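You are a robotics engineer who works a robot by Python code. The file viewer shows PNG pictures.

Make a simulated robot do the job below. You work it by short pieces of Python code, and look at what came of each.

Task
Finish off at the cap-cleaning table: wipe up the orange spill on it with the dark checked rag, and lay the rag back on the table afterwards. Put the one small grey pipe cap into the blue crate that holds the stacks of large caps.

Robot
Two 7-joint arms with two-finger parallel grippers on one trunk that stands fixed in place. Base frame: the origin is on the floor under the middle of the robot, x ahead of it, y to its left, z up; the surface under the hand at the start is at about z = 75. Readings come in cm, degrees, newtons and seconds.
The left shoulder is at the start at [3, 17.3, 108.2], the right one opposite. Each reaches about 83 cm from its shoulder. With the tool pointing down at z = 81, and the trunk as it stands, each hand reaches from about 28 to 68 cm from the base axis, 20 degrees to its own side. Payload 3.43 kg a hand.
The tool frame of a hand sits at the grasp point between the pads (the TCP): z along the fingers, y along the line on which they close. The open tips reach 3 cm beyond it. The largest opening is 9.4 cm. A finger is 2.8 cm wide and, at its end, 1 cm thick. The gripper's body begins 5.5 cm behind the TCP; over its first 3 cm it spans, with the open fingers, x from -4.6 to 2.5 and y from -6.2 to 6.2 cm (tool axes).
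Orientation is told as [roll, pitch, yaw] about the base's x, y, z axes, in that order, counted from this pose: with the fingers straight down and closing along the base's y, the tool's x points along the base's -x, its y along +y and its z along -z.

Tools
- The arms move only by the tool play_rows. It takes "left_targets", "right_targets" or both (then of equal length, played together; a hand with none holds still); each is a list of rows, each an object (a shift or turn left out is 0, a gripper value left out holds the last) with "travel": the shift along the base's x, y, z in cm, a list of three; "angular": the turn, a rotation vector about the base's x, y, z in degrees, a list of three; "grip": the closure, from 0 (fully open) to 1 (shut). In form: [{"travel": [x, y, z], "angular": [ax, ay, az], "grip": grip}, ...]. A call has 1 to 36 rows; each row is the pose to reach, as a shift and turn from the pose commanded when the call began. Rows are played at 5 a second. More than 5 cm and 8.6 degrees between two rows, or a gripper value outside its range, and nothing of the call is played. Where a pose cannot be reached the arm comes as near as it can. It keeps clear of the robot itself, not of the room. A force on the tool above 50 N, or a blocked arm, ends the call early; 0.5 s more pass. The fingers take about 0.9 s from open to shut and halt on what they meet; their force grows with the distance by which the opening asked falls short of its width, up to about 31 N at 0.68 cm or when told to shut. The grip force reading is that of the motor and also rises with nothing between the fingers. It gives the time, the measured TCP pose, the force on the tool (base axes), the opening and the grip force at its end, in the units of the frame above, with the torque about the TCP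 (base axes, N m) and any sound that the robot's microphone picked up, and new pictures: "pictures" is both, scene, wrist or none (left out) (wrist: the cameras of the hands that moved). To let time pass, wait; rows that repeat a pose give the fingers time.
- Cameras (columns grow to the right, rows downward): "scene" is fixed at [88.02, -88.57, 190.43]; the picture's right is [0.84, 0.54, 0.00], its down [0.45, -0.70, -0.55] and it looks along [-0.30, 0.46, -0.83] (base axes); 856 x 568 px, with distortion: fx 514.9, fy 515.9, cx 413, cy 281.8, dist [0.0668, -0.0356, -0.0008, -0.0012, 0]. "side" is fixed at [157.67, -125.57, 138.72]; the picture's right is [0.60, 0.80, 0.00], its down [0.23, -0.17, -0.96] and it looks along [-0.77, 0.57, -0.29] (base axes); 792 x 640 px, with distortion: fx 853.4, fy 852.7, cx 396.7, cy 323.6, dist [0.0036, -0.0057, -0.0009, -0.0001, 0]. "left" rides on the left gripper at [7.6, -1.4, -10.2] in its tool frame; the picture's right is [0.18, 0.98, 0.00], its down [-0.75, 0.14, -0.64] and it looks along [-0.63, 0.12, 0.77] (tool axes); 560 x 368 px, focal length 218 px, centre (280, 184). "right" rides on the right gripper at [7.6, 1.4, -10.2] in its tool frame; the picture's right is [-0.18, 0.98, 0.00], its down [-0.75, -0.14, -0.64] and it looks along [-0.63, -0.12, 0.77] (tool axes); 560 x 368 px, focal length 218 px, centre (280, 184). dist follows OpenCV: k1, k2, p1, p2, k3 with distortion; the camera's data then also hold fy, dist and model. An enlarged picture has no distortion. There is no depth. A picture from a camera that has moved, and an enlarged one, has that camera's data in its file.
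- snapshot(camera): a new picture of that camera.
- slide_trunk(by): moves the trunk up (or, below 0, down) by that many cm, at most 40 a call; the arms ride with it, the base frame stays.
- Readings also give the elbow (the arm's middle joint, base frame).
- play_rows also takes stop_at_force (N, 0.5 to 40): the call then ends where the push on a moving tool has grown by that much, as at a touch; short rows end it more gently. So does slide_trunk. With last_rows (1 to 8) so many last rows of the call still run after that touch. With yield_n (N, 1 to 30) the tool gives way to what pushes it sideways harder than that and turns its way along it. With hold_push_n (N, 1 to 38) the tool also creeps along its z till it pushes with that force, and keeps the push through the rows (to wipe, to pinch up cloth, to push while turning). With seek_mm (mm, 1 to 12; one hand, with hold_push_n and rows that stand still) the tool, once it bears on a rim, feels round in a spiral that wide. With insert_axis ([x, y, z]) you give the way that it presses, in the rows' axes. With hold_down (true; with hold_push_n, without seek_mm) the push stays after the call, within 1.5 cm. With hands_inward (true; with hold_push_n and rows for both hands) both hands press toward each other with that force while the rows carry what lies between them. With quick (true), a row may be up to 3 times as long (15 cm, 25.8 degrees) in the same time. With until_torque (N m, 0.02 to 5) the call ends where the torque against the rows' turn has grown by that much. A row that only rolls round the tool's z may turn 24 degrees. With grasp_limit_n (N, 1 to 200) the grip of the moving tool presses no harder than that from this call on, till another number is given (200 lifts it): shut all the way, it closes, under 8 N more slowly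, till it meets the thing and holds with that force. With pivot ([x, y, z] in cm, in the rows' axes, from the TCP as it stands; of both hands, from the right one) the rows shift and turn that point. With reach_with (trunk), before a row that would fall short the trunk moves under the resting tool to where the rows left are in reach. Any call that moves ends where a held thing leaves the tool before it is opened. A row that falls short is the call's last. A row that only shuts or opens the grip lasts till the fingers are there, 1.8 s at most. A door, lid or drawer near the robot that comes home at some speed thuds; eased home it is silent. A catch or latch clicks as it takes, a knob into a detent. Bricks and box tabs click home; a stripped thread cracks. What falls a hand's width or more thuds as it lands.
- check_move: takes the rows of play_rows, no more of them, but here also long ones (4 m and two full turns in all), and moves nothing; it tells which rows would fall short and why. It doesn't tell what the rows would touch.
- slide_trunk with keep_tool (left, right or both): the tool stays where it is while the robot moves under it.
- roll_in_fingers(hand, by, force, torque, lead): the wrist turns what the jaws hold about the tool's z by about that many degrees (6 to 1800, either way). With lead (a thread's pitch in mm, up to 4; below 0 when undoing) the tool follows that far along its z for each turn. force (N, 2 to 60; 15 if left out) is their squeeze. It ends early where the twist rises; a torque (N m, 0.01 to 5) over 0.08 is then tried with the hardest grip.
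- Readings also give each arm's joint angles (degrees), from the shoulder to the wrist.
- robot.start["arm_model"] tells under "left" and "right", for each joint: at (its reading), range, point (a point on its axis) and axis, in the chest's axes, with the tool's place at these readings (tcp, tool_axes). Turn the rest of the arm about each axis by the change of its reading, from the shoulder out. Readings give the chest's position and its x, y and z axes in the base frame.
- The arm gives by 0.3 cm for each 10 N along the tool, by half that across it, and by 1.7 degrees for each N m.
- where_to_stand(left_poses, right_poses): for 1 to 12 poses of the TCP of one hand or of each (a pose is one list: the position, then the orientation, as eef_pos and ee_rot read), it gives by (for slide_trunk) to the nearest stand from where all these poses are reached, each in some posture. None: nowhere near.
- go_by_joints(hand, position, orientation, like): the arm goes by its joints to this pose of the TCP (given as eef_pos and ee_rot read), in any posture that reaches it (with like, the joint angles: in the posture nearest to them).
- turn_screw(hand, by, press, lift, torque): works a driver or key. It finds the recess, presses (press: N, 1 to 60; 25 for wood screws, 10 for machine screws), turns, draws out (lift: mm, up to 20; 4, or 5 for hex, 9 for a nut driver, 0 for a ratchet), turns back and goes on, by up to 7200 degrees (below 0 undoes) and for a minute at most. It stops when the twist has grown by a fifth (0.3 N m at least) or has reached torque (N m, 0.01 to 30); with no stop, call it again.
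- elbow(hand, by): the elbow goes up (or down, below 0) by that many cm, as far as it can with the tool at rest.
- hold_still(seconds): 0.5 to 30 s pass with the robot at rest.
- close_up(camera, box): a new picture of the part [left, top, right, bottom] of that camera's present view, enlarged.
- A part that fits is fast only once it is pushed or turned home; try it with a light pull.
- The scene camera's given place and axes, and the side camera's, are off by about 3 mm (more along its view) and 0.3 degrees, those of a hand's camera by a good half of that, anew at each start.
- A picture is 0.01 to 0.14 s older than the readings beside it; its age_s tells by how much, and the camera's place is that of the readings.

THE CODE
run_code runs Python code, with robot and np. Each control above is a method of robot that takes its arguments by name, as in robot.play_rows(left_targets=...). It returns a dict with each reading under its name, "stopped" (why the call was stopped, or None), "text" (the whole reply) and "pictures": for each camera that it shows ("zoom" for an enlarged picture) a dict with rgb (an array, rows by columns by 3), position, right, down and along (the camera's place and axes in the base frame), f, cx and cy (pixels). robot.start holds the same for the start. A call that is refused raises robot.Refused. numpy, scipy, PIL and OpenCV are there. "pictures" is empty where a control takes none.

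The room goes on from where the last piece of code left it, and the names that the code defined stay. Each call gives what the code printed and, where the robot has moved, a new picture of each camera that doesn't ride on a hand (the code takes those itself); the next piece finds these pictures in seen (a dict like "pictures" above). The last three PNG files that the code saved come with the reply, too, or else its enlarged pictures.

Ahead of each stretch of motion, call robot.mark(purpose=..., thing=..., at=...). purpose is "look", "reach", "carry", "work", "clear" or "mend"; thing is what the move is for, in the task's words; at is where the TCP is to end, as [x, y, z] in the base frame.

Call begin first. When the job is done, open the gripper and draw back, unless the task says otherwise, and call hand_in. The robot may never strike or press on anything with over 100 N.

Request:
begin()

```text
The code runs in /workdir/runs/start0.
t: 0.0
left_eef_pos: [42.81, -3.88, 127.49]
left_ee_rot: [0.0, 0.0, 0.1]
left_force: [0.1, -0.6, 0.5]
left_ft_torque: [0.01, 0.0, 0.02]
left_opening: 9.38
left_grasp_force: 0.0
left_joint angles: [-42.0, 38.7, -4.4, 44.4, -13.6, 109.1, 35.1]
left_elbow: [20.13, 10.98, 134.88]
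right_eef_pos: [37.82, -45.94, 121.68]
right_ee_rot: [0.0, 0.1, 0.0]
right_force: [0.2, -0.3, -0.9]
right_ft_torque: [-0.02, -0.01, 0.01]
right_opening: 9.4
right_grasp_force: 0.0
right_joint angles: [20.2, 11.9, -4.5, 63.6, -17.3, 95.7, -27.6]
right_elbow: [12.21, -31.7, 135.83]
trunk travel left (down, up): [-19.9, 21.1]
chest position: [-0.08, -0.1, 108.22]
chest axes: [[1.0, -0.0002, 0.0], [0.0002, 1.0, 0.0], [0.0, 0.0, 1.0]]
at 0 s; pictures: scene, side
```

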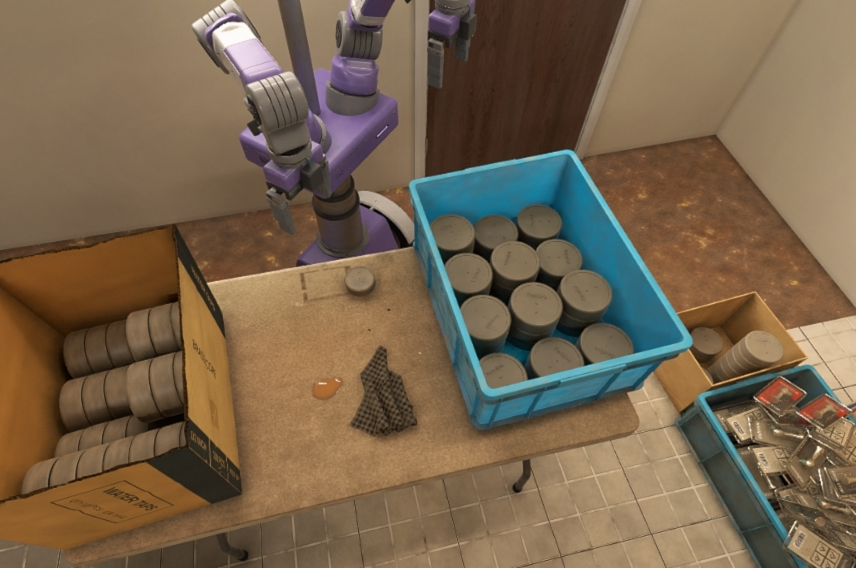

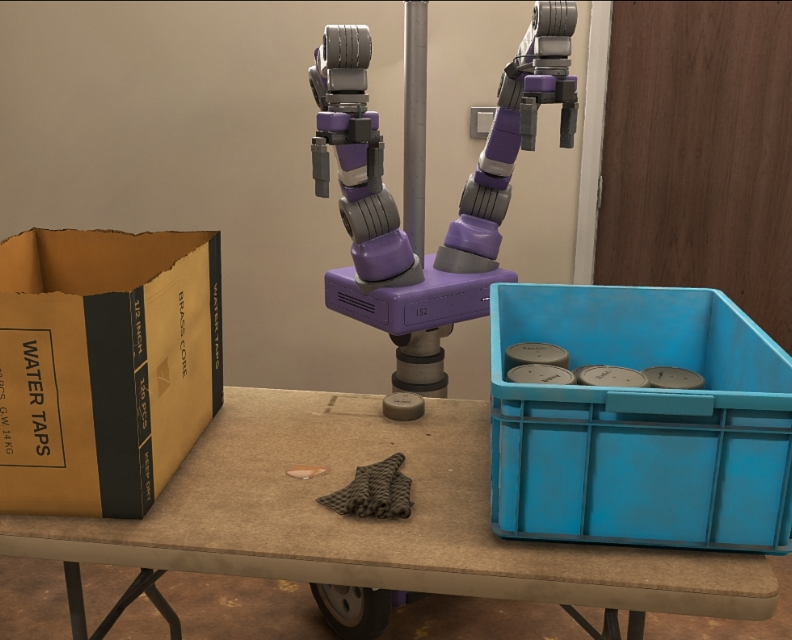

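```python
import cv2
from PIL import Image
print(robot.start.keys())
print(robot.start['pictures'].keys())
for k,v in robot.start['pictures'].items():
    print(k,{a:b for a,b in v.items() if a!='rgb'})
def save(p,n):
    Image.fromarray(p['rgb']).save(n)
Z={}
Z['s1']=robot.close_up(camera='scene',box=[290,330,450,450])['pictures']['zoom']; save(Z['s1'],'s1.png')
Z['d1']=robot.close_up(camera='side',box=[270,380,450,540])['pictures']['zoom']; save(Z['d1'],'d1.png')
Z['s2']=robot.close_up(camera='scene',box=[390,130,710,440])['pictures']['zoom']; save(Z['s2'],'s2.png')
for k,v in Z.items(): print(k,v['rgb'].shape,{a:b for a,b in v.items() if a!='rgb'})
print(robot.start['arm_model'])
```

```text
dict_keys(['stopped', 'text', 't', 'left_eef_pos', 'left_ee_rot', 'left_force', 'left_ft_torque', 'left_opening', 'left_grasp_force', 'left_joint angles', 'left_elbow', 'right_eef_pos', 'right_ee_rot', 'right_force', 'right_ft_torque', 'right_opening', 'right_grasp_force', 'right_joint angles', 'right_elbow', 'trunk travel left (down, up)', 'chest position', 'chest axes', 'pictures', 'arm_model'])
dict_keys(['scene', 'right', 'left', 'side'])
scene {'position': array([ 88.02, -88.57, 190.43]), 'right': array([0.8438, 0.5366, 0.    ]), 'down': array([ 0.4479, -0.7043, -0.5508]), 'along': array([-0.2956,  0.4648, -0.8347]), 'f': 514.9, 'cx': 413.0, 'cy': 281.8, 'fy': 515.9, 'dist': array([ 0.0668, -0.0356, -0.0008, -0.0012,  0.    ]), 'model': 'radial', 'age_s': 0.04}
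right {'position': array([ 30.3 , -44.46, 132.01]), 'right': array([1.851e-01, 9.827e-01, 5.000e-04]), 'down': array([ 0.7522, -0.142 ,  0.6436]), 'along': array([ 0.6325, -0.1188, -0.7655]), 'f': 217.5, 'cx': 280.0, 'cy': 184.0, 'age_s': 0.042}
left {'position': array([ 35.26,  -5.31, 137.72]), 'right': array([-0.1821,  0.9833,  0.0012]), 'down': array([0.7539, 0.1387, 0.6423]), 'along': array([ 0.6314,  0.1178, -0.7665]), 'f': 217.5, 'cx': 280.0, 'cy': 184.0, 'age_s': 0.047}
side {'position': array([ 157.67, -125.57,  138.72]), 'right': array([0.5978, 0.8016, 0.    ]), 'down': array([ 0.2291, -0.1708, -0.9583]), 'along': array([-0.7682,  0.5729, -0.2858]), 'f': 853.4, 'cx': 396.7, 'cy': 323.6, 'fy': 852.7, 'dist': array([ 0.0036, -0.0057, -0.0009, -0.0001,  0.    ]), 'model': 'radial', 'age_s': 0.084}
s1 (569, 856, 3) {'position': array([ 88.02, -88.57, 190.43]), 'right': array([0.8438, 0.5366, 0.    ]), 'down': array([ 0.4479, -0.7043, -0.5508]), 'along': array([-0.2956,  0.4648, -0.8347]), 'f': 2460.6, 'cx': 631.9, 'cy': -229.0, 'age_s': 0.04}
d1 (639, 792, 3) {'position': array([ 157.67, -125.57,  138.72]), 'right': array([0.5978, 0.8016, 0.    ]), 'down': array([ 0.2291, -0.1708, -0.9583]), 'along': array([-0.7682,  0.5729, -0.2858]), 'f': 3401.9, 'cx': 542.2, 'cy': -225.2, 'age_s': 0.084}
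s2 (569, 856, 3) {'position': array([ 88.02, -88.57, 190.43]), 'right': array([0.8438, 0.5366, 0.    ]), 'down': array([ 0.4479, -0.7043, -0.5508]), 'along': array([-0.2956,  0.4648, -0.8347]), 'f': 951.8, 'cx': 178.9, 'cy': 278.2, 'age_s': 0.04}
{'left': {'at': [-41.99, 38.69, -4.44, 44.43, -13.62, 109.11, 35.1], 'range': [[-129.0, 129.0], [-84.0, 118.0], [-147.0, 147.0], [2.0, 147.0], [-164.0, 164.0], [-115.0, 115.0], [-172.0, 172.0]], 'point': [[3.0, 11.92, -14.85], [3.0, 17.34, 0.0], [7.49, 16.13, 8.48], [20.22, 11.0, 26.75], [27.13, 7.16, 33.12], [42.78, -3.84, 39.75], [42.78, -3.84, 32.75]], 'axis': [[0.0, 0.3429, 0.9394], [0.669, 0.6982, -0.2549], [-0.4646, 0.1252, -0.8766], [0.6221, 0.7507, -0.2225], [-0.773, 0.5435, -0.3273], [0.5752, 0.818, 0.0], [0.0, 0.0, 1.0]], 'slides': [False, False, False, False, False, False, False], 'tcp': [42.78, -3.84, 19.25], 'tool_axes': [[-1.0, 0.0002, 0.0], [0.0002, 1.0, 0.0], [0.0, 0.0, -1.0]]}, 'right': {'at': [20.17, 11.85, -4.48, 63.64, -17.34, 95.7, -27.56], 'range': [[-129.0, 129.0], [-84.0, 118.0], [-147.0, 147.0], [2.0, 147.0], [-164.0, 164.0], [-115.0, 115.0], [-172.0, 172.0]], 'point': [[3.0, -11.92, -14.85], [3.0, -17.34, 0.0], [4.86, -21.23, 8.66], [12.37, -31.43, 27.68], [19.98, -36.59, 31.99], [37.83, -45.91, 34.0], [37.83, -45.91, 27.0]], 'axis': [[0.0, 0.3429, -0.9394], [0.3448, 0.8818, 0.3219], [0.1928, -0.4021, 0.8951], [0.4155, 0.8598, 0.2968], [0.8821, -0.4605, 0.0993], [0.4628, 0.8865, 0.0002], [0.0001, 0.0002, -1.0]], 'slides': [False, False, False, False, False, False, False], 'tcp': [37.84, -45.91, 13.5], 'tool_axes': [[-1.0, 0.0002, -0.0001], [0.0002, 1.0, 0.0002], [0.0001, 0.0002, -1.0]]}}
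at 0 s; pictures: s1.png, d1.png, s2.png
```

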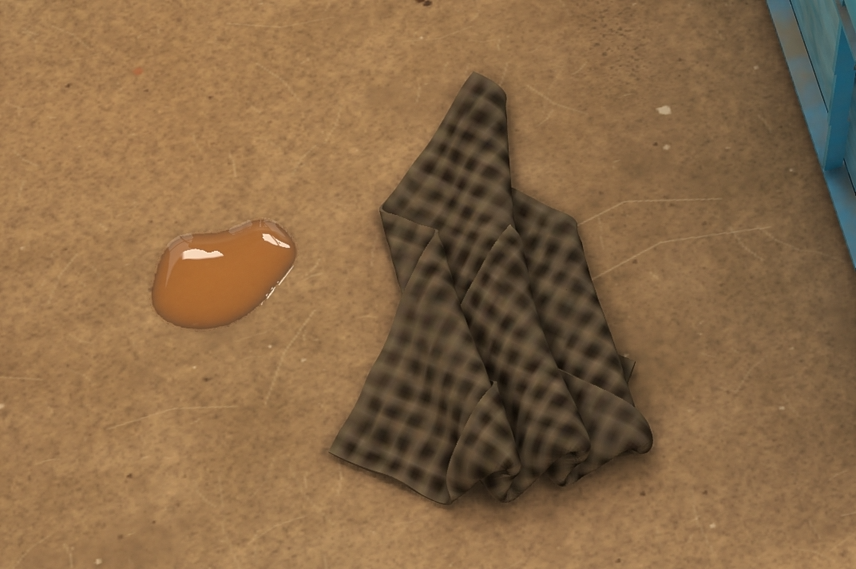

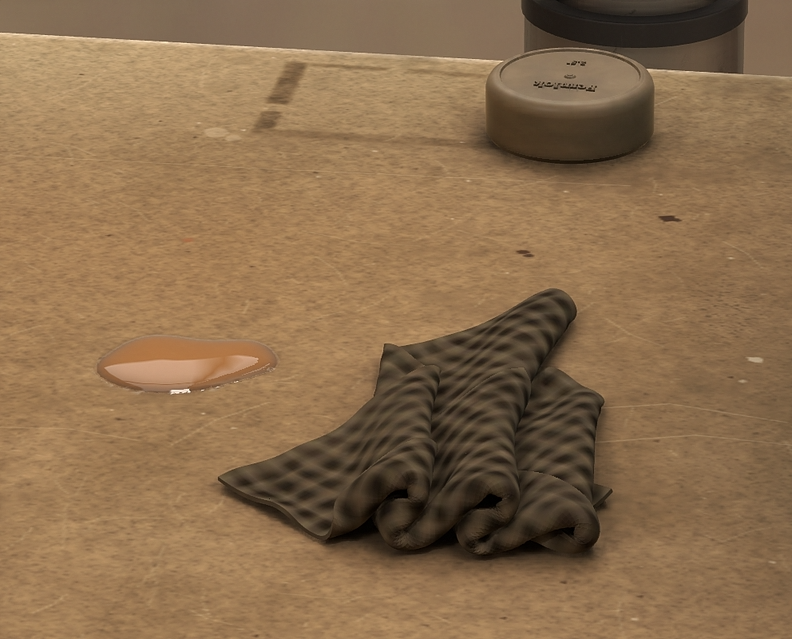

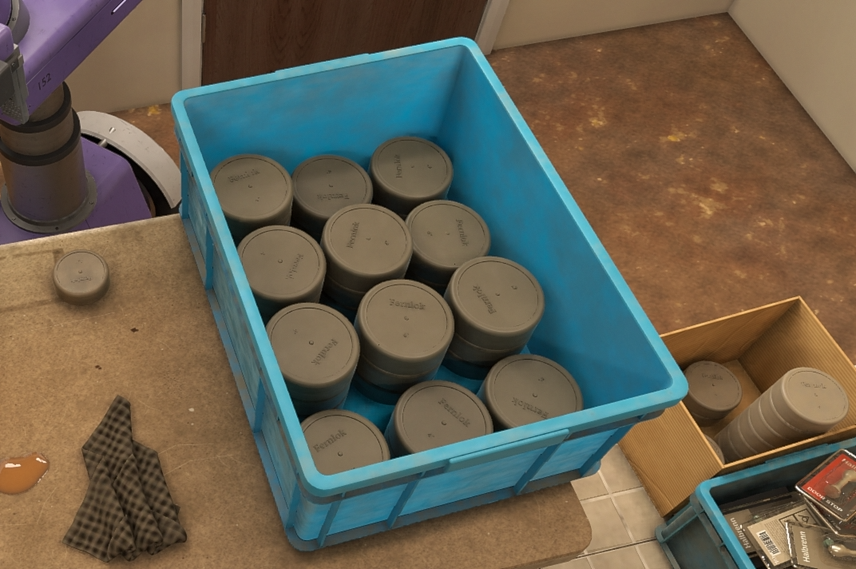

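```python
def ray(p,u,v):
    f=p['f']; fy=p.get('fy',f)
    if 'dist' in p:
        K=np.array([[f,0,p['cx']],[0,fy,p['cy']],[0,0,1]])
        x,y=cv2.undistortPoints(np.array([[[u,v]]],float),K,np.array(p['dist'],float))[0,0]
    else:
        x=(u-p['cx'])/f; y=(v-p['cy'])/fy
    d=x*np.array(p['right'])+y*np.array(p['down'])+np.array(p['along'])
    return np.array(p['position'],float), d/np.linalg.norm(d)
def onz(p,u,v,z):
    o,d=ray(p,u,v); return o+d*(z-o[2])/d[2]
def tri(*obs):
    A=np.zeros((3,3));b=np.zeros(3); R=[]
    for p,u,v in obs:
        o,d=ray(p,u,v); M=np.eye(3)-np.outer(d,d); A+=M; b+=M@o; R.append((o,M))
    x=np.linalg.solve(A,b)
    return x.round(2),[round(float(np.linalg.norm(M@(x-o))),2) for o,M in R]
def proj(p,X):
    X=np.array(X,float)-p['position']
    x=X@p['right']/(X@p['along']); y=X@p['down']/(X@p['along'])
    if 'dist' in p:
        k1,k2,p1,p2,k3=p['dist']; r=x*x+y*y; s=1+k1*r+k2*r*r+k3*r**3
        x,y=x*s+2*p1*x*y+p2*(r+2*x*x), y*s+p1*(r+2*y*y)+2*p2*x*y
    return np.array([p['cx']+p['f']*x,p['cy']+p.get('fy',p['f'])*y])
s1,d1,s2=Z['s1'],Z['d1'],Z['s2']
print('rag left corner',tri((s1,330,452),(d1,219,478)))
print('rag left corner2',tri((s1,381,209),(d1,385,345)))
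print('rag far tip',tri((s1,480,76),(d1,560,291)))
print('rag right small corner',tri((s1,635,361),(d1,611,489)))
print('rag right corner',tri((s1,577,221),(d1,603,397)))
print('rag mid1',tri((s1,437,230),(d1,437,367)))
print('rag mid2',tri((s1,512,226),(d1,527,368)))
print('spill',tri((s1,222,275),(d1,186,364)))
print('cap top',tri((s2,81,272),(d1,570,76)))
for n in ['left','right']: save(robot.start['pictures'][n],n+'.png')
Z['d2']=robot.close_up(camera='side',box=[480,270,792,470])['pictures']['zoom']; save(Z['d2'],'d2.png')
```

```text
rag left corner (array([ 55.84, -64.94,  75.31]), [0.18, 0.18])
rag left corner2 (array([ 50.77, -53.73,  75.67]), [0.21, 0.21])
rag far tip (array([ 50.84, -44.85,  75.63]), [0.07, 0.07])
rag right small corner (array([ 65.66, -53.44,  75.39]), [0.18, 0.18])
rag right corner (array([ 59.29, -48.87,  75.29]), [0.21, 0.21])
rag mid1 (array([ 53.78, -53.17,  75.7 ]), [0.23, 0.23])
rag mid2 (array([ 57.02, -51.11,  76.33]), [0.13, 0.13])
spill (array([ 45.95, -60.52,  74.88]), [0.15, 0.15])
cap top (array([ 35.73, -32.68,  77.86]), [0.23, 0.23])
at 0 s; pictures: left.png, right.png, d2.png
```

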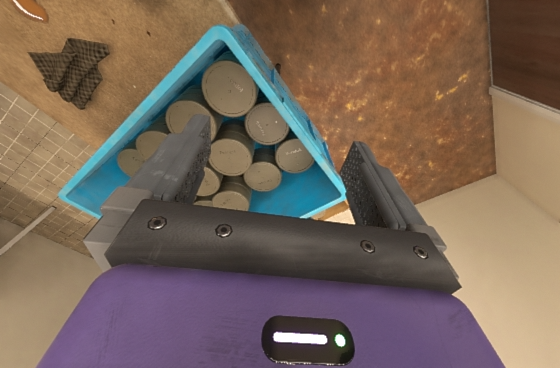

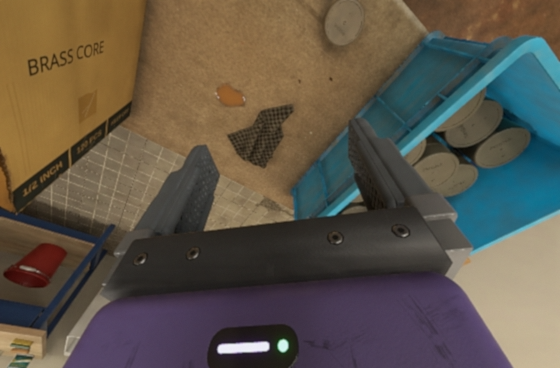

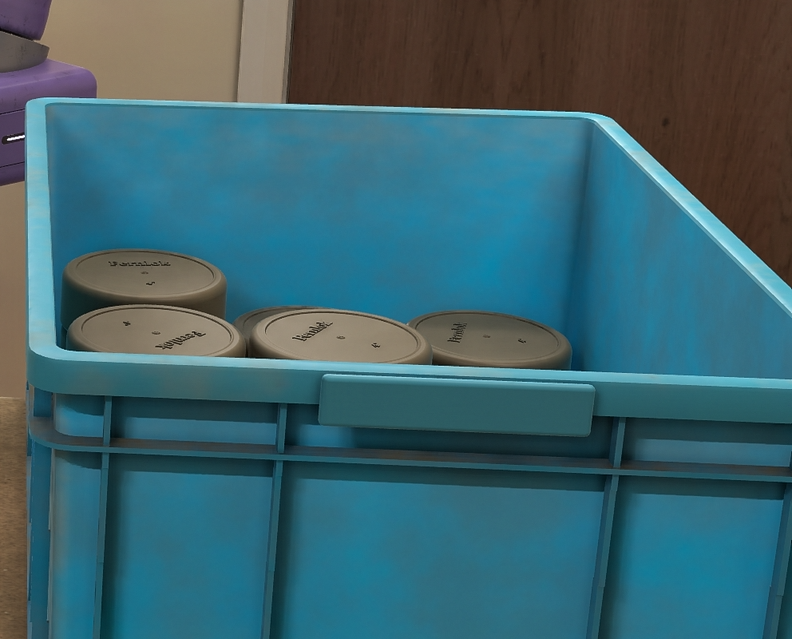

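```python
def ortho(p,x0,x1,y0,y1,z=75,s=20,grid=5):
    # picture right = +x ; up = +y
    xs=np.arange(x0,x1,1/s); ys=np.arange(y1,y0,-1/s)
    X,Y=np.meshgrid(xs,ys); P=np.stack([X,Y,np.full_like(X,z)],-1)
    uv=proj(p,P)
    im=cv2.remap(p['rgb'],uv[0].astype('f4'),uv[1].astype('f4'),cv2.INTER_CUBIC).copy()
    if grid:
        ov=im.copy()
        for x in range(int(np.ceil(x0/grid)*grid),int(x1),grid):
            cv2.line(ov,(int((x-x0)*s),0),(int((x-x0)*s),im.shape[0]),(255,255,255),1)
        for y in range(int(np.ceil(y0/grid)*grid),int(y1),grid):
            cv2.line(ov,(0,int((y1-y)*s)),(im.shape[1],int((y1-y)*s)),(255,255,255),1)
        im=cv2.addWeighted(im,.7,ov,.3,0)
        for x in range(int(np.ceil(x0/grid)*grid),int(x1),grid): cv2.putText(im,str(x),(int((x-x0)*s)+2,12),0,.4,(255,255,255),1)
        for y in range(int(np.ceil(y0/grid)*grid),int(y1),grid): cv2.putText(im,str(y),(2,int((y1-y)*s)-2),0,.4,(255,255,255),1)
    return im
sc=robot.start['pictures']['scene']; sd=robot.start['pictures']['side']
Image.fromarray(ortho(sc,0,110,-100,10,s=8,grid=10)).save('o1.png')
Image.fromarray(ortho(s1,38,72,-72,-40,s=25)).save('o2.png')
print('box rim corner near-right',tri((sc,188,436),(sd,141,287)))
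print('box rim corner far-right',tri((sc,175,225),(sd,221,231)))
print('box bottom near right',tri((sc,242,493),(sd,141,519)))
print('box bottom far right',tri((sc,224,310),(sd,224,402)), onz(sd,224,402,75))
print('crate rim far-left',tri((sc,411,182),(sd,491,284)))
print('crate rim near-left',tri((sc,481,396),(sd,493,386)))
print('crate rim far-right',tri((sc,573,150),(sd,720,289)))
print('crate bottom near-left',tri((sc,478,429),(sd,495,536)))
for pos in [[56,-55,77],[46,-60.5,78],[35.7,-32.7,78]]:
    print(pos, robot.where_to_stand(right_poses=[pos+[0,0,-40]])['text'])
Z['s3']=robot.close_up(camera='scene',box=[315,250,405,310])['pictures']['zoom']; save(Z['s3'],'s3.png')
```

```text
box rim corner near-right (array([ 45.79, -86.13, 110.19]), [0.31, 0.31])
box rim corner far-right (array([ 12.23, -57.78, 109.84]), [0.07, 0.07])
box bottom near right (array([ 45.23, -88.31,  75.07]), [0.36, 0.36])
box bottom far right (array([ 10.85, -58.21,  75.36]), [0.51, 0.51]) [  9.74869259 -58.26592168  75.        ]
crate rim far-left (array([ 39.27, -13.7 ,  98.68]), [0.52, 0.52])
crate rim near-left (array([ 79.86, -51.77,  98.24]), [0.18, 0.18])
crate rim far-right (array([68.29, 17.93, 98.68]), [0.13, 0.13])
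crate bottom near-left (array([ 80.6 , -50.39,  75.68]), [0.34, 0.34])
[56, -55, 77] by: None
[46, -60.5, 78] by: None
[35.7, -32.7, 78] by: 0.0
at 0 s; pictures: scene, side, o1.png, o2.png, s3.png
```

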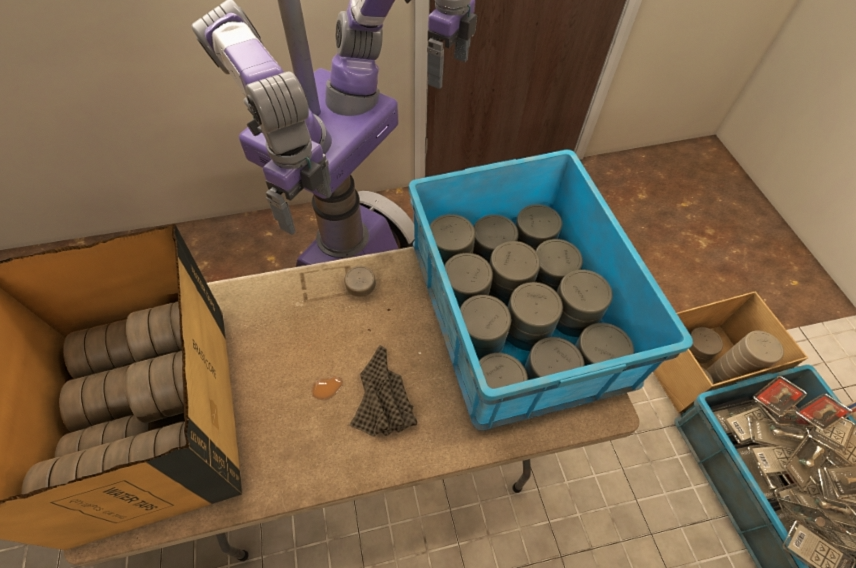

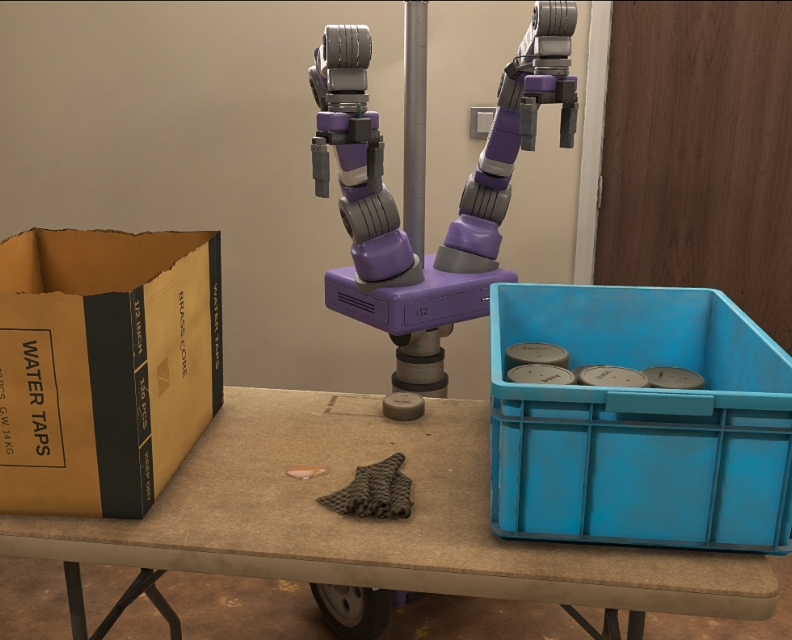

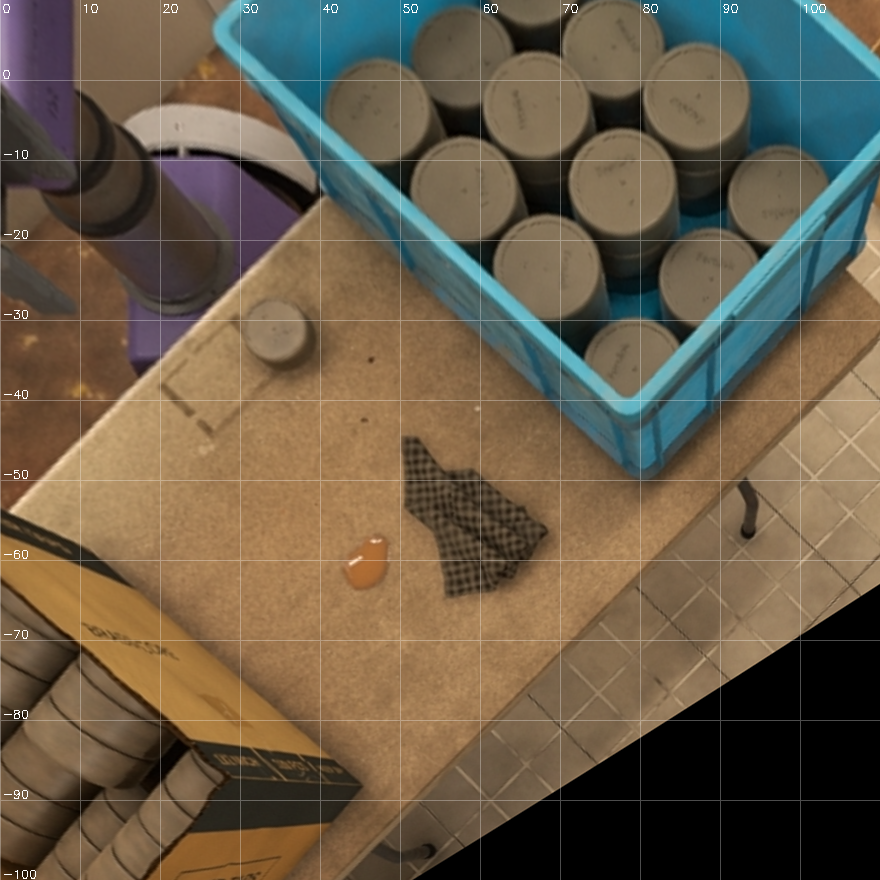

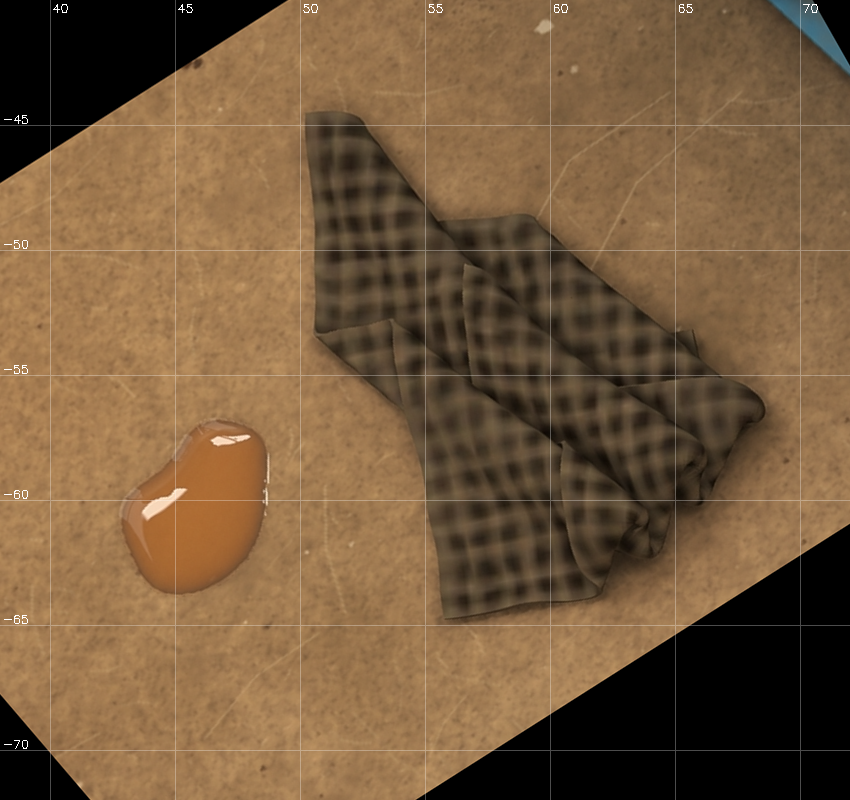

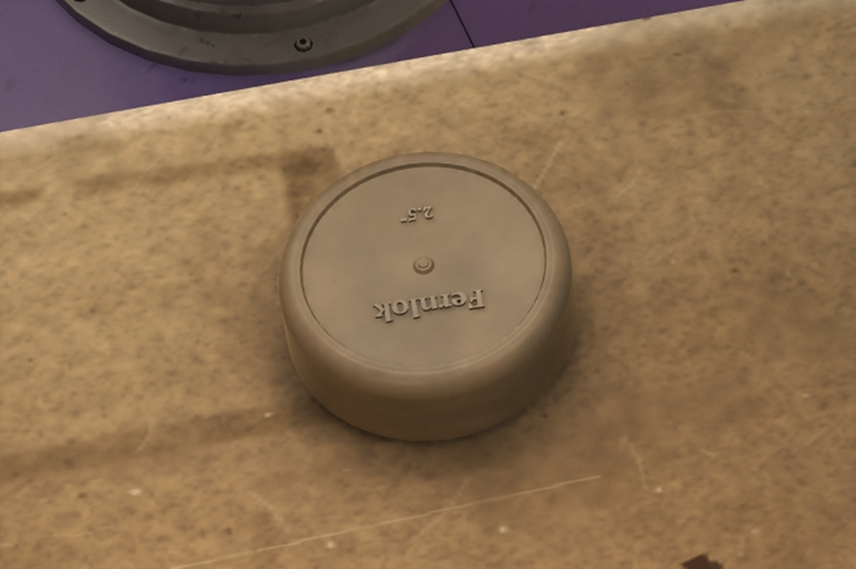

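```python
from scipy.spatial.transform import Rotation as Rot, Slerp
s3=Z['s3']; d2=Z['d2']
c,e=tri((s3,423,264),(d1,570,76)); print('cap top',c,e)
for p,a,b in [(s3,(279,285),(577,290)),(d1,(485,110),(655,110))]:
    o,da=ray(p,*a); o,db=ray(p,*b); print('diam',np.arccos(da@db)*np.linalg.norm(c-[0,0,1]-o))
print('cap bottom front',onz(d1,570,162,75),onz(s3,430,441,75))
print('stack A',tri((s2,250,186),(d2,144,272)))
print('stack B?',tri((s2,311,343),(d2,157,333)))
print('stack C?',tri((s2,406,318),(d2,341,338)))
print('stack D?',tri((s2,498,288),(d2,486,337)))
L=robot.start['pictures']['left']
Z['l1']=robot.close_up(camera='left',box=[110,20,350,220])['pictures']['zoom']; save(Z['l1'],'l1.png')
Z['r1']=robot.close_up(camera='right',box=[195,70,320,180])['pictures']['zoom']; save(Z['r1'],'r1.png')
def ori(yaw,lean,az=None):
    # lean: fingers point outward toward azimuth az
    if az is None: az=yaw
    ax=np.array([np.sin(np.radians(az)),-np.cos(np.radians(az)),0])
    return Rot.from_rotvec(ax*np.radians(lean))*Rot.from_euler('z',yaw,degrees=True)
def eul(R): return R.as_euler('xyz',degrees=True).round(2).tolist()
print(ori(-40,20).apply([0,0,-1]))
for pos in [[58,-55,78],[56,-53,78],[54,-52,78],[46,-60.5,78],[47,-64,78],[44,-66,78]]:
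    print(pos,[(l,robot.where_to_stand(right_poses=[pos+eul(ori(-38,l))])['by']) for l in [0,5,10,15,20,25,30]])
```

```text
cap top [ 35.48 -32.51  77.74] [0.21, 0.21]
diam 8.270548204008
diam 8.234121573430196
cap bottom front [ 38.70282505 -35.20194628  75.        ] [ 37.92245118 -35.6564925   75.        ]
stack A (array([ 51.77, -13.64,  88.04]), [0.18, 0.18])
stack B? (array([ 71.66, -33.72,  93.37]), [0.19, 0.19])
stack C? (array([ 79.31, -25.24,  93.6 ]), [0.3, 0.3])
stack D? (array([ 85.92, -17.8 ,  94.67]), [1.9, 1.9])
[ 0.26200263 -0.21984631 -0.93969262]
[58, -55, 78] [(0, None), (5, None), (10, None), (15, None), (20, None), (25, -10.0), (30, -10.0)]
[56, -53, 78] [(0, None), (5, None), (10, None), (15, -10.0), (20, -10.0), (25, -10.0), (30, -10.0)]
[54, -52, 78] [(0, None), (5, None), (10, -10.0), (15, -10.0), (20, -10.0), (25, -10.0), (30, -10.0)]
[46, -60.5, 78] [(0, None), (5, -10.0), (10, -10.0), (15, -10.0), (20, -10.0), (25, -10.0), (30, -10.0)]
[47, -64, 78] [(0, None), (5, None), (10, None), (15, -10.0), (20, -10.0), (25, -10.0), (30, -10.0)]
[44, -66, 78] [(0, None), (5, None), (10, None), (15, -10.0), (20, -10.0), (25, -10.0), (30, -10.0)]
at 0 s; pictures: scene, side, l1.png, r1.png
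```

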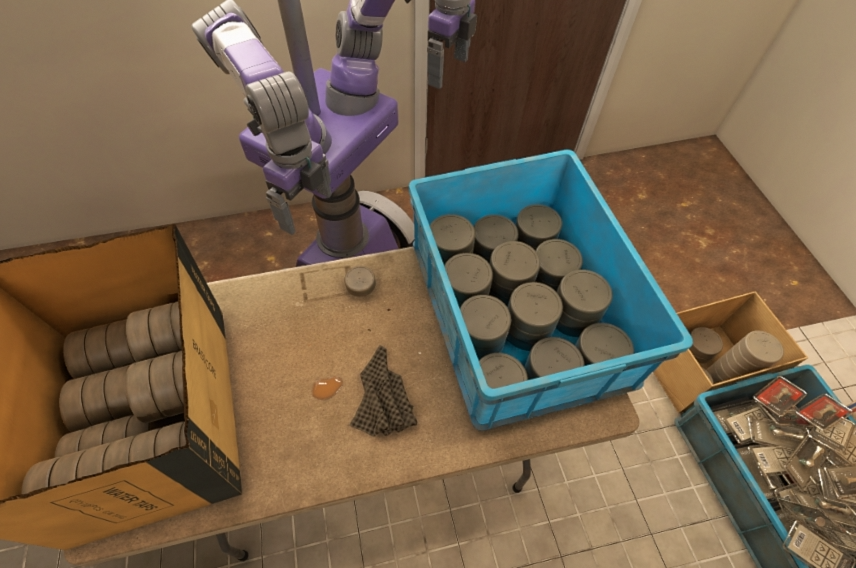

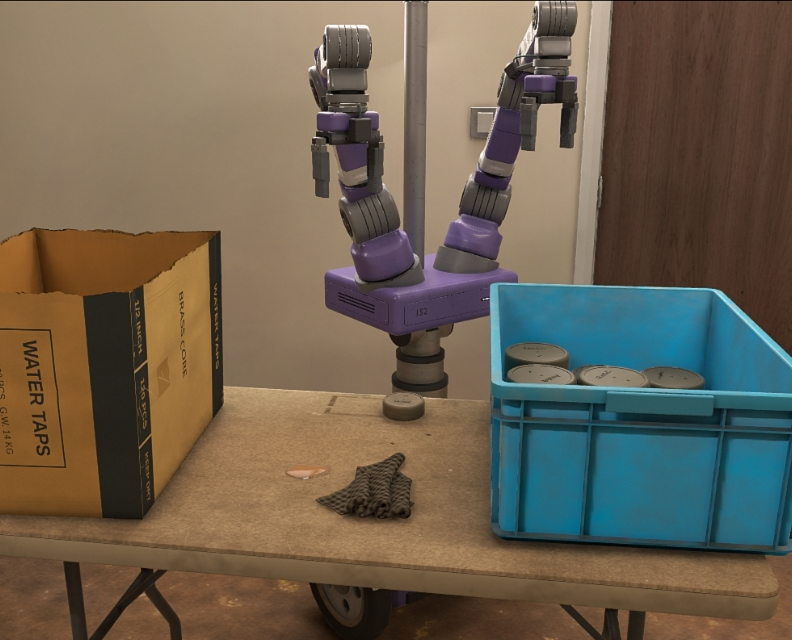

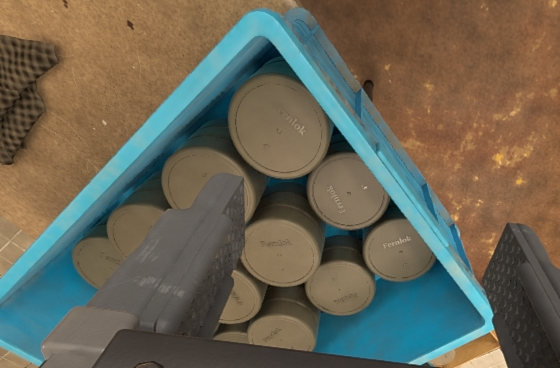

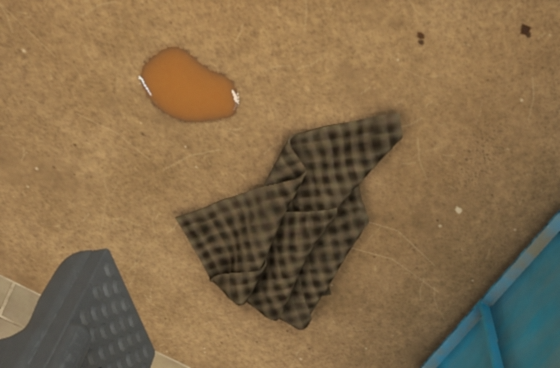

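```python
l1=Z['l1']; r1=Z['r1']
print('A',tri((s2,250,186),(d2,144,272),(l1,280,131)))
print('A2',tri((s2,332,189),(l1,349,193)))
print('A3',tri((s2,412,167),(l1,400,251)))
print('B1',tri((s2,282,262),(l1,207,190)))
print('B2',tri((s2,369,239),(l1,280,254)))
print('B3',tri((s2,447,233),(l1,339,288)))
print('rag corner',tri((s1,330,452),(d1,219,478),(r1,176,216)))
print('spots',tri((s1,429,3),(d1,528,254),(r1,421,42)), tri((s1,663,110),(d1,755,359),(r1,458,210)))
AM=robot.start['arm_model']['right']
P=np.array(AM['point']);A=np.array(AM['axis'])
print([np.linalg.norm(P[i+1]-P[i]).round(2) for i in range(6)], np.linalg.norm(P[3]-P[1]), np.linalg.norm(P[5]-P[3]))
def fk(q,AM=AM):
    P=np.array(AM['point']);A=np.array(AM['axis'])
    R=np.eye(3);t=np.zeros(3);pts=[]
    for i in range(7):
        pts.append(R@P[i]+t)
        Ri=Rot.from_rotvec(A[i]/np.linalg.norm(A[i])*np.radians(q[i]-AM['at'][i])).as_matrix()
        t=t+R@(P[i]-Ri@P[i]); R=R@Ri
    return R@np.array(AM['tcp'])+t, R, np.array(pts)
for q4 in [2,10,20,30,40,50]:
    q=list(AM['at']);q[3]=q4; p,R,pts=fk(q); print(q4,np.linalg.norm(pts[5]-pts[1]))
sh=np.array([2.92,-17.44,98.2])
for pos in [[58,-55,78],[57,-54,78],[56,-53,78],[46,-60.5,78],[49,-65,78],[43,-68,78]]:
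    print(pos,[(l,np.linalg.norm(np.array(pos)-ori(-38,l).apply([0,0,-20.5])-sh).round(1)) for l in [0,10,15,20,25,30,35]])
Image.fromarray(ortho(r1,38,72,-72,-40,s=25,z=75.5)).save('o2.png')
Z['d3']=robot.close_up(camera='side',box=[305,435,437,541])['pictures']['zoom']; save(Z['d3'],'d3.png')
Z['d4']=robot.close_up(camera='side',box=[280,90,420,210])['pictures']['zoom']; save(Z['d4'],'d4.png')
```

```text
A (array([ 51.84, -13.5 ,  88.02]), [0.04, 0.32, 0.28])
A2 (array([60.46, -4.01, 83.25]), [0.1, 0.1])
A3 (array([68.48,  5.4 , 83.79]), [0.04, 0.04])
B1 (array([ 61.54, -22.34,  87.96]), [0.24, 0.24])
B2 (array([ 69.66, -12.69,  87.93]), [0.02, 0.02])
B3 (array([77.57, -3.11, 83.97]), [0.04, 0.04])
rag corner (array([ 55.98, -64.94,  75.43]), [0.14, 0.26, 0.15])
spots (array([ 46.05, -42.69,  75.13]), [0.16, 0.36, 0.23]) (array([ 59.89, -41.29,  75.16]), [0.17, 0.32, 0.26])
[np.float64(15.81), np.float64(9.67), np.float64(22.85), np.float64(10.15), np.float64(20.24), np.float64(7.0)] 32.44237044360353 29.963718060347585
2 62.11513640561494
10 62.383605908326224
20 62.29245936146194
30 61.72798439519674
40 60.694498011229506
50 59.19990619349273
[58, -55, 78] [(0, np.float64(66.7)), (10, np.float64(63.1)), (15, np.float64(61.4)), (20, np.float64(59.7)), (25, np.float64(58.0)), (30, np.float64(56.5)), (35, np.float64(55.0))]
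[57, -54, 78] [(0, np.float64(65.3)), (10, np.float64(61.7)), (15, np.float64(60.0)), (20, np.float64(58.3)), (25, np.float64(56.7)), (30, np.float64(55.1)), (35, np.float64(53.7))]
[56, -53, 78] [(0, np.float64(63.9)), (10, np.float64(60.3)), (15, np.float64(58.6)), (20, np.float64(56.9)), (25, np.float64(55.3)), (30, np.float64(53.7)), (35, np.float64(52.3))]
[46, -60.5, 78] [(0, np.float64(60.9)), (10, np.float64(57.4)), (15, np.float64(55.6)), (20, np.float64(54.0)), (25, np.float64(52.3)), (30, np.float64(50.8)), (35, np.float64(49.4))]
[49, -65, 78] [(0, np.float64(66.2)), (10, np.float64(62.7)), (15, np.float64(61.0)), (20, np.float64(59.3)), (25, np.float64(57.7)), (30, np.float64(56.1)), (35, np.float64(54.7))]
[43, -68, 78] [(0, np.float64(64.5)), (10, np.float64(61.1)), (15, np.float64(59.4)), (20, np.float64(57.7)), (25, np.float64(56.2)), (30, np.float64(54.7)), (35, np.float64(53.3))]
at 0 s; pictures: o2.png, d3.png, d4.png
```

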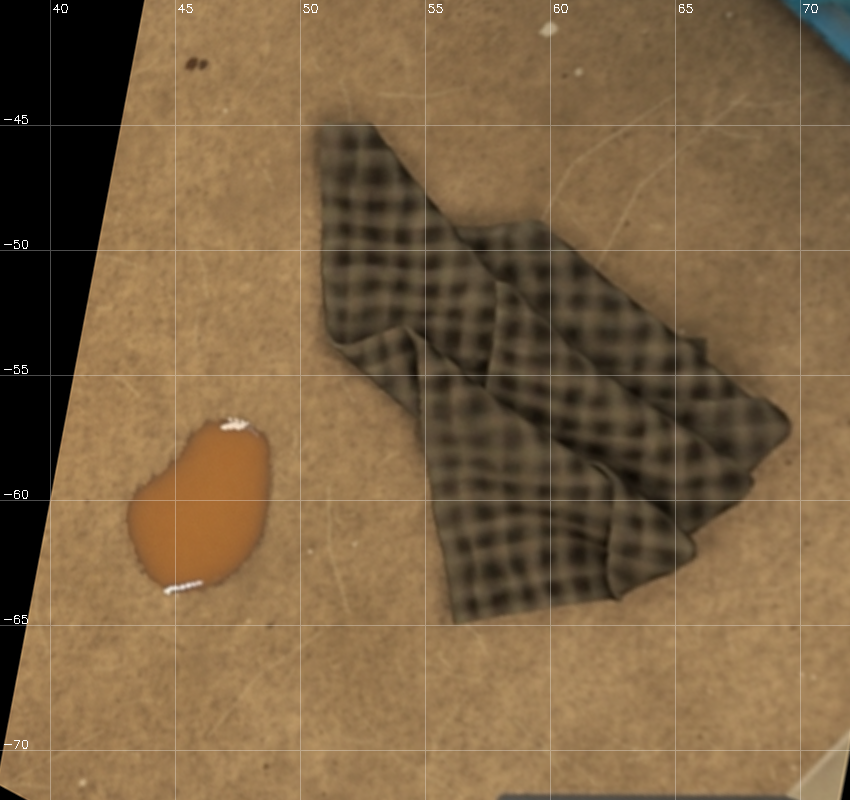

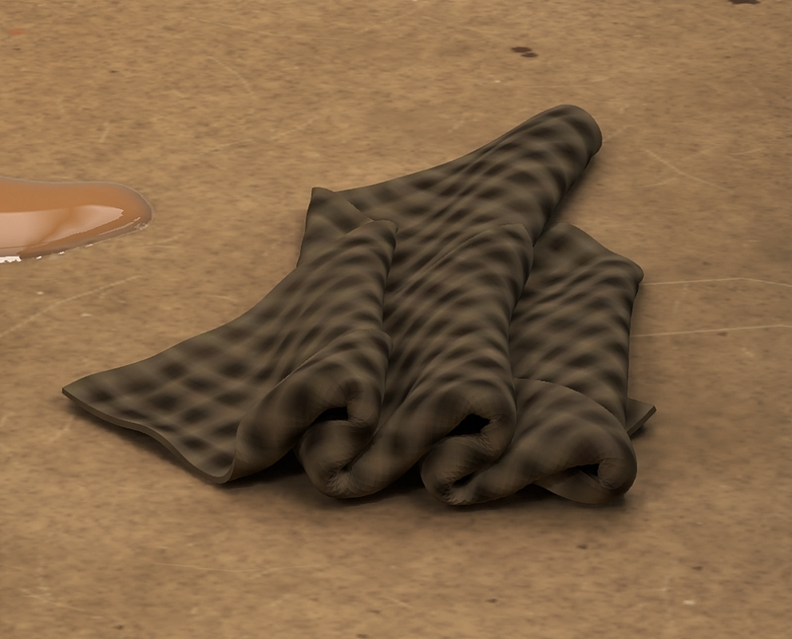

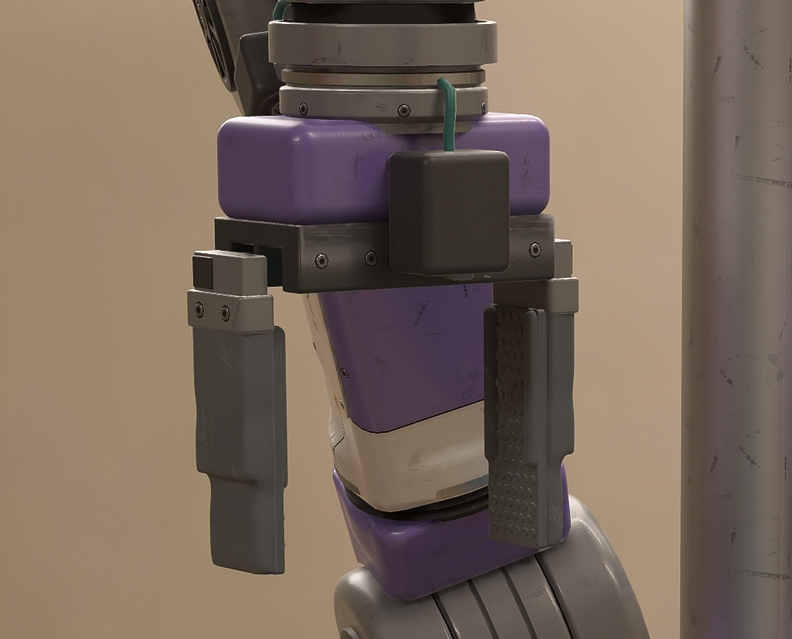

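```python
U=np.array([np.cos(np.radians(-40)),np.sin(np.radians(-40)),0]); V=np.array([-U[1],U[0],0]); ZZ=np.array([0,0,1.])
def uv(u,v,z): return u*U+v*V+z*ZZ
def touv(p): p=np.array(p); return np.array([p@U,p@V,p[2]]).round(2)
last=robot.start
def cur():
    return np.array(last['right_eef_pos'],float), Rot.from_euler('xyz',last['right_ee_rot'],degrees=True)
def show(r):
    print({k:r[k] for k in r if k.startswith('right') or k in('t','stopped','chest position') or 'sound' in k}); print('uv',touv(r['right_eef_pos']))
def rows_from(poses,p0=None,R0=None):
    if p0 is None: p0,R0=cur()
    rows=[]
    for p,R,g in poses:
        d={'travel':(np.array(p)-p0).round(3).tolist(),'angular':np.degrees((R*R0.inv()).as_rotvec()).round(3).tolist()}
        if g is not None: d['grip']=float(g)
        rows.append(d)
    return rows
def ease(n,a=.25):
    t=np.linspace(0,1,2001); v=np.minimum(1,np.minimum(t/a,(1-t)/a)); s=np.cumsum(v); s/=s[-1]
    return np.interp(np.arange(1,n+1)/n,t,s)
def bez(ctrl,R0,R1,n,g0=None,g1=None,rs=(0,1)):
    from math import comb
    ctrl=np.array(ctrl,float); k=len(ctrl)-1; t=np.linspace(0,1,500)
    C=sum(comb(k,i)*((1-t)**(k-i)*t**i)[:,None]*ctrl[i] for i in range(k+1))
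    s=np.r_[0,np.cumsum(np.linalg.norm(np.diff(C,axis=0),axis=1))]; s/=s[-1]
    sl=Slerp([0,1],Rot.concatenate([R0,R1])); out=[]
    for e in ease(n):
        p=np.array([np.interp(e,s,C[:,j]) for j in range(3)]); w=float(np.clip((e-rs[0])/(rs[1]-rs[0]),0,1))
        out.append((p,sl(w),None if g0 is None else g0+(g1-g0)*w))
    return out
def play(poses,**kw):
    global last
    r=robot.play_rows(right_targets=rows_from(poses),**kw); last=r; show(r); return r
RG=ori(-40,22); zt=RG.apply([0,0,-1])
G=uv(80,-4.2,75.9)-3*zt; print('grasp tcp',G)
p0,R0=cur()
pre=G-6*zt
path=bez([p0,pre-10*zt,pre],R0,RG,16)+[(G,RG,None)]+[(uv(73,-25,78.6),RG,None)]
print(robot.check_move(right_targets=rows_from(path))['text'])
print(robot.where_to_stand(right_poses=[G.tolist()+eul(RG), uv(76,-25,78.6).tolist()+eul(RG),[35.5,-32.5,78.4,0,0,-40],[35.5,-32.5,105,0,0,-40],[61.5,-22.3,91.4,0,0,-40],[58,-22.3,104,0,0,-40]])['text'])
print(robot.where_to_stand(right_poses=[G.tolist()+eul(RG), uv(76,-25,78.6).tolist()+eul(RG),[35.5,-32.5,78.4,0,0,-40],[35.5,-32.5,105,0,0,-40],[51.8,-13.5,91.4,0,0,-40],[51.8,-13.5,105,0,0,-40]])['text'])
```

```text
grasp tcp [ 57.72295159 -53.91801801  78.68155156]
every row is in reach
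by: 0.0
by: 0.0
at 0 s; pictures: scene, side
```

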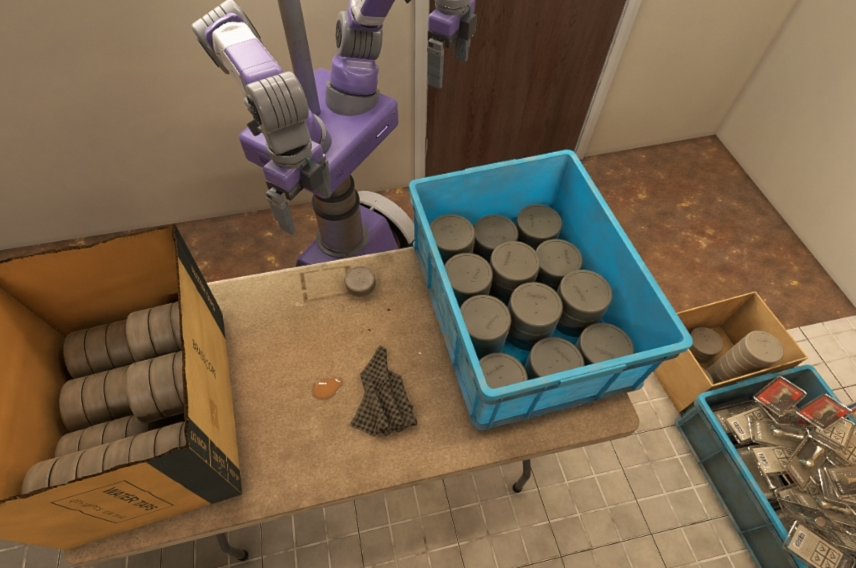

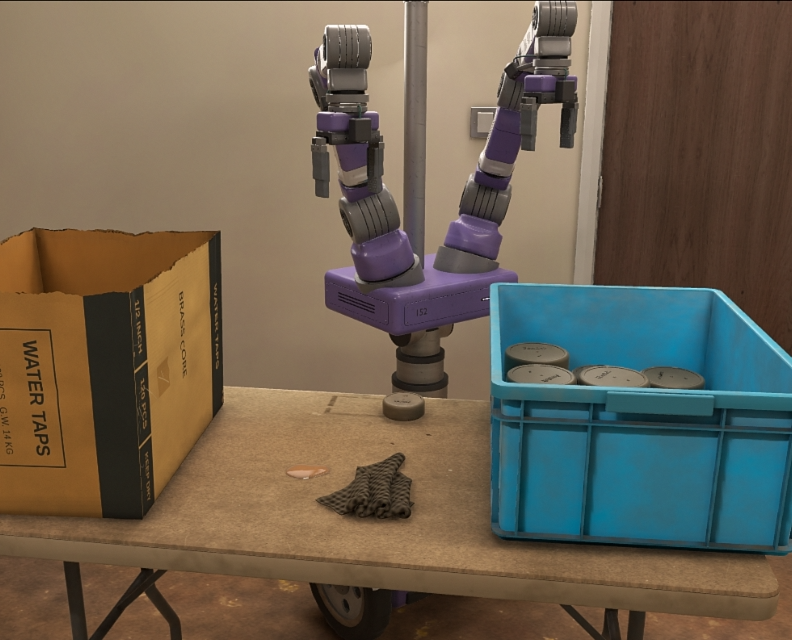

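```python
base=bez([p0,pre-10*zt,pre],R0,RG,16)
for dz in [0.5,1,2,4]:
    path=base+[(G-dz*ZZ,RG,None)]+[(uv(u,v,78.6-dz),RG,None) for u,v in [(73,-8),(73,-16),(73,-25),(76,-25),(76,-10),(70,-10),(70,-24)]]
    print(dz,robot.check_move(right_targets=rows_from(path))['text'])
```

```text
0.5 every row is in reach
1 every row is in reach
2 every row is in reach
4 every row is in reach
at 0 s; pictures: scene, side
```

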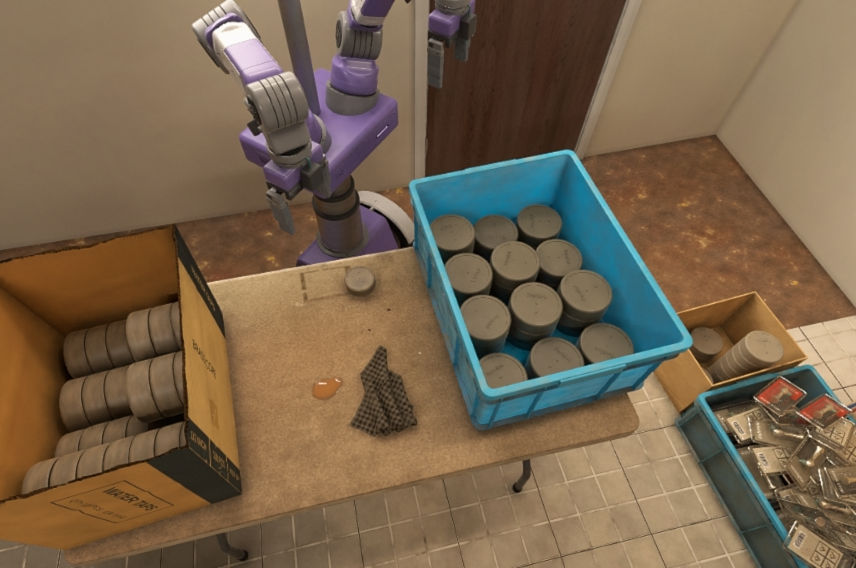

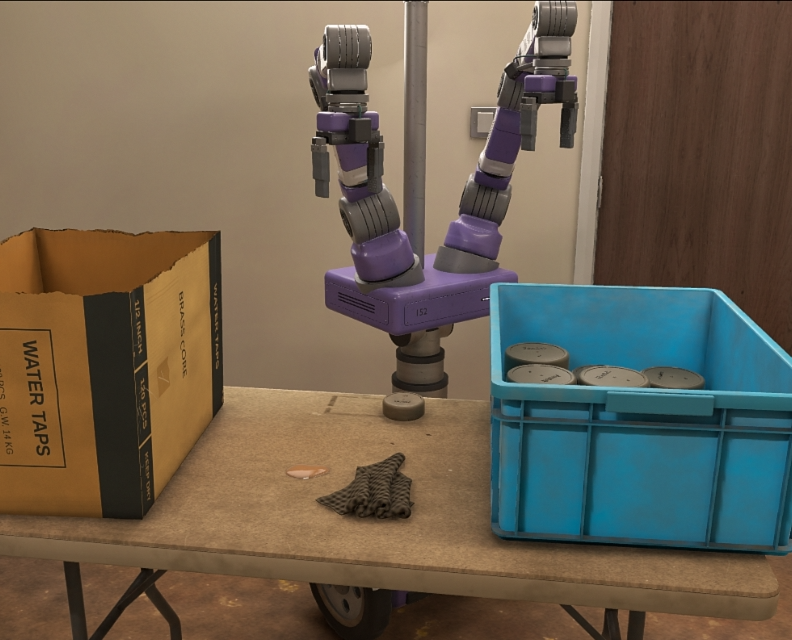

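```python
pre=G-3*zt
robot.mark(purpose='reach',thing='dark checked rag',at=G.round(1).tolist())
r=play(bez([p0,pre-14*zt,pre],R0,RG,16,0,0.28,rs=(0,.85)),pictures='wrist')
w=r['pictures']['right']; save(w,'w.png')
save(robot.close_up(camera='side',box=[270,380,450,540])['pictures']['zoom'],'d.png')
```

```text
{'stopped': None, 't': 3.6, 'right_eef_pos': [56.88, -53.09, 81.58], 'right_ee_rot': [0.0, -22.1, -40.0], 'right_force': [0.8, 0.6, -0.8], 'right_ft_torque': [0.01, 0.03, 0.02], 'right_opening': 6.8, 'right_grasp_force': 0.1, 'right_joint angles': [26.6, 59.3, -14.5, 58.7, -13.2, 30.3, 16.0], 'right_elbow': [29.0, -35.03, 116.39], "right joints allow a turn about the tool's z of": [190.0, -210.0], 'chest position': [-0.08, -0.1, 108.22]}
uv [77.7  -4.11 81.58]
at 4 s; pictures: scene, side, w.png, d.png
```

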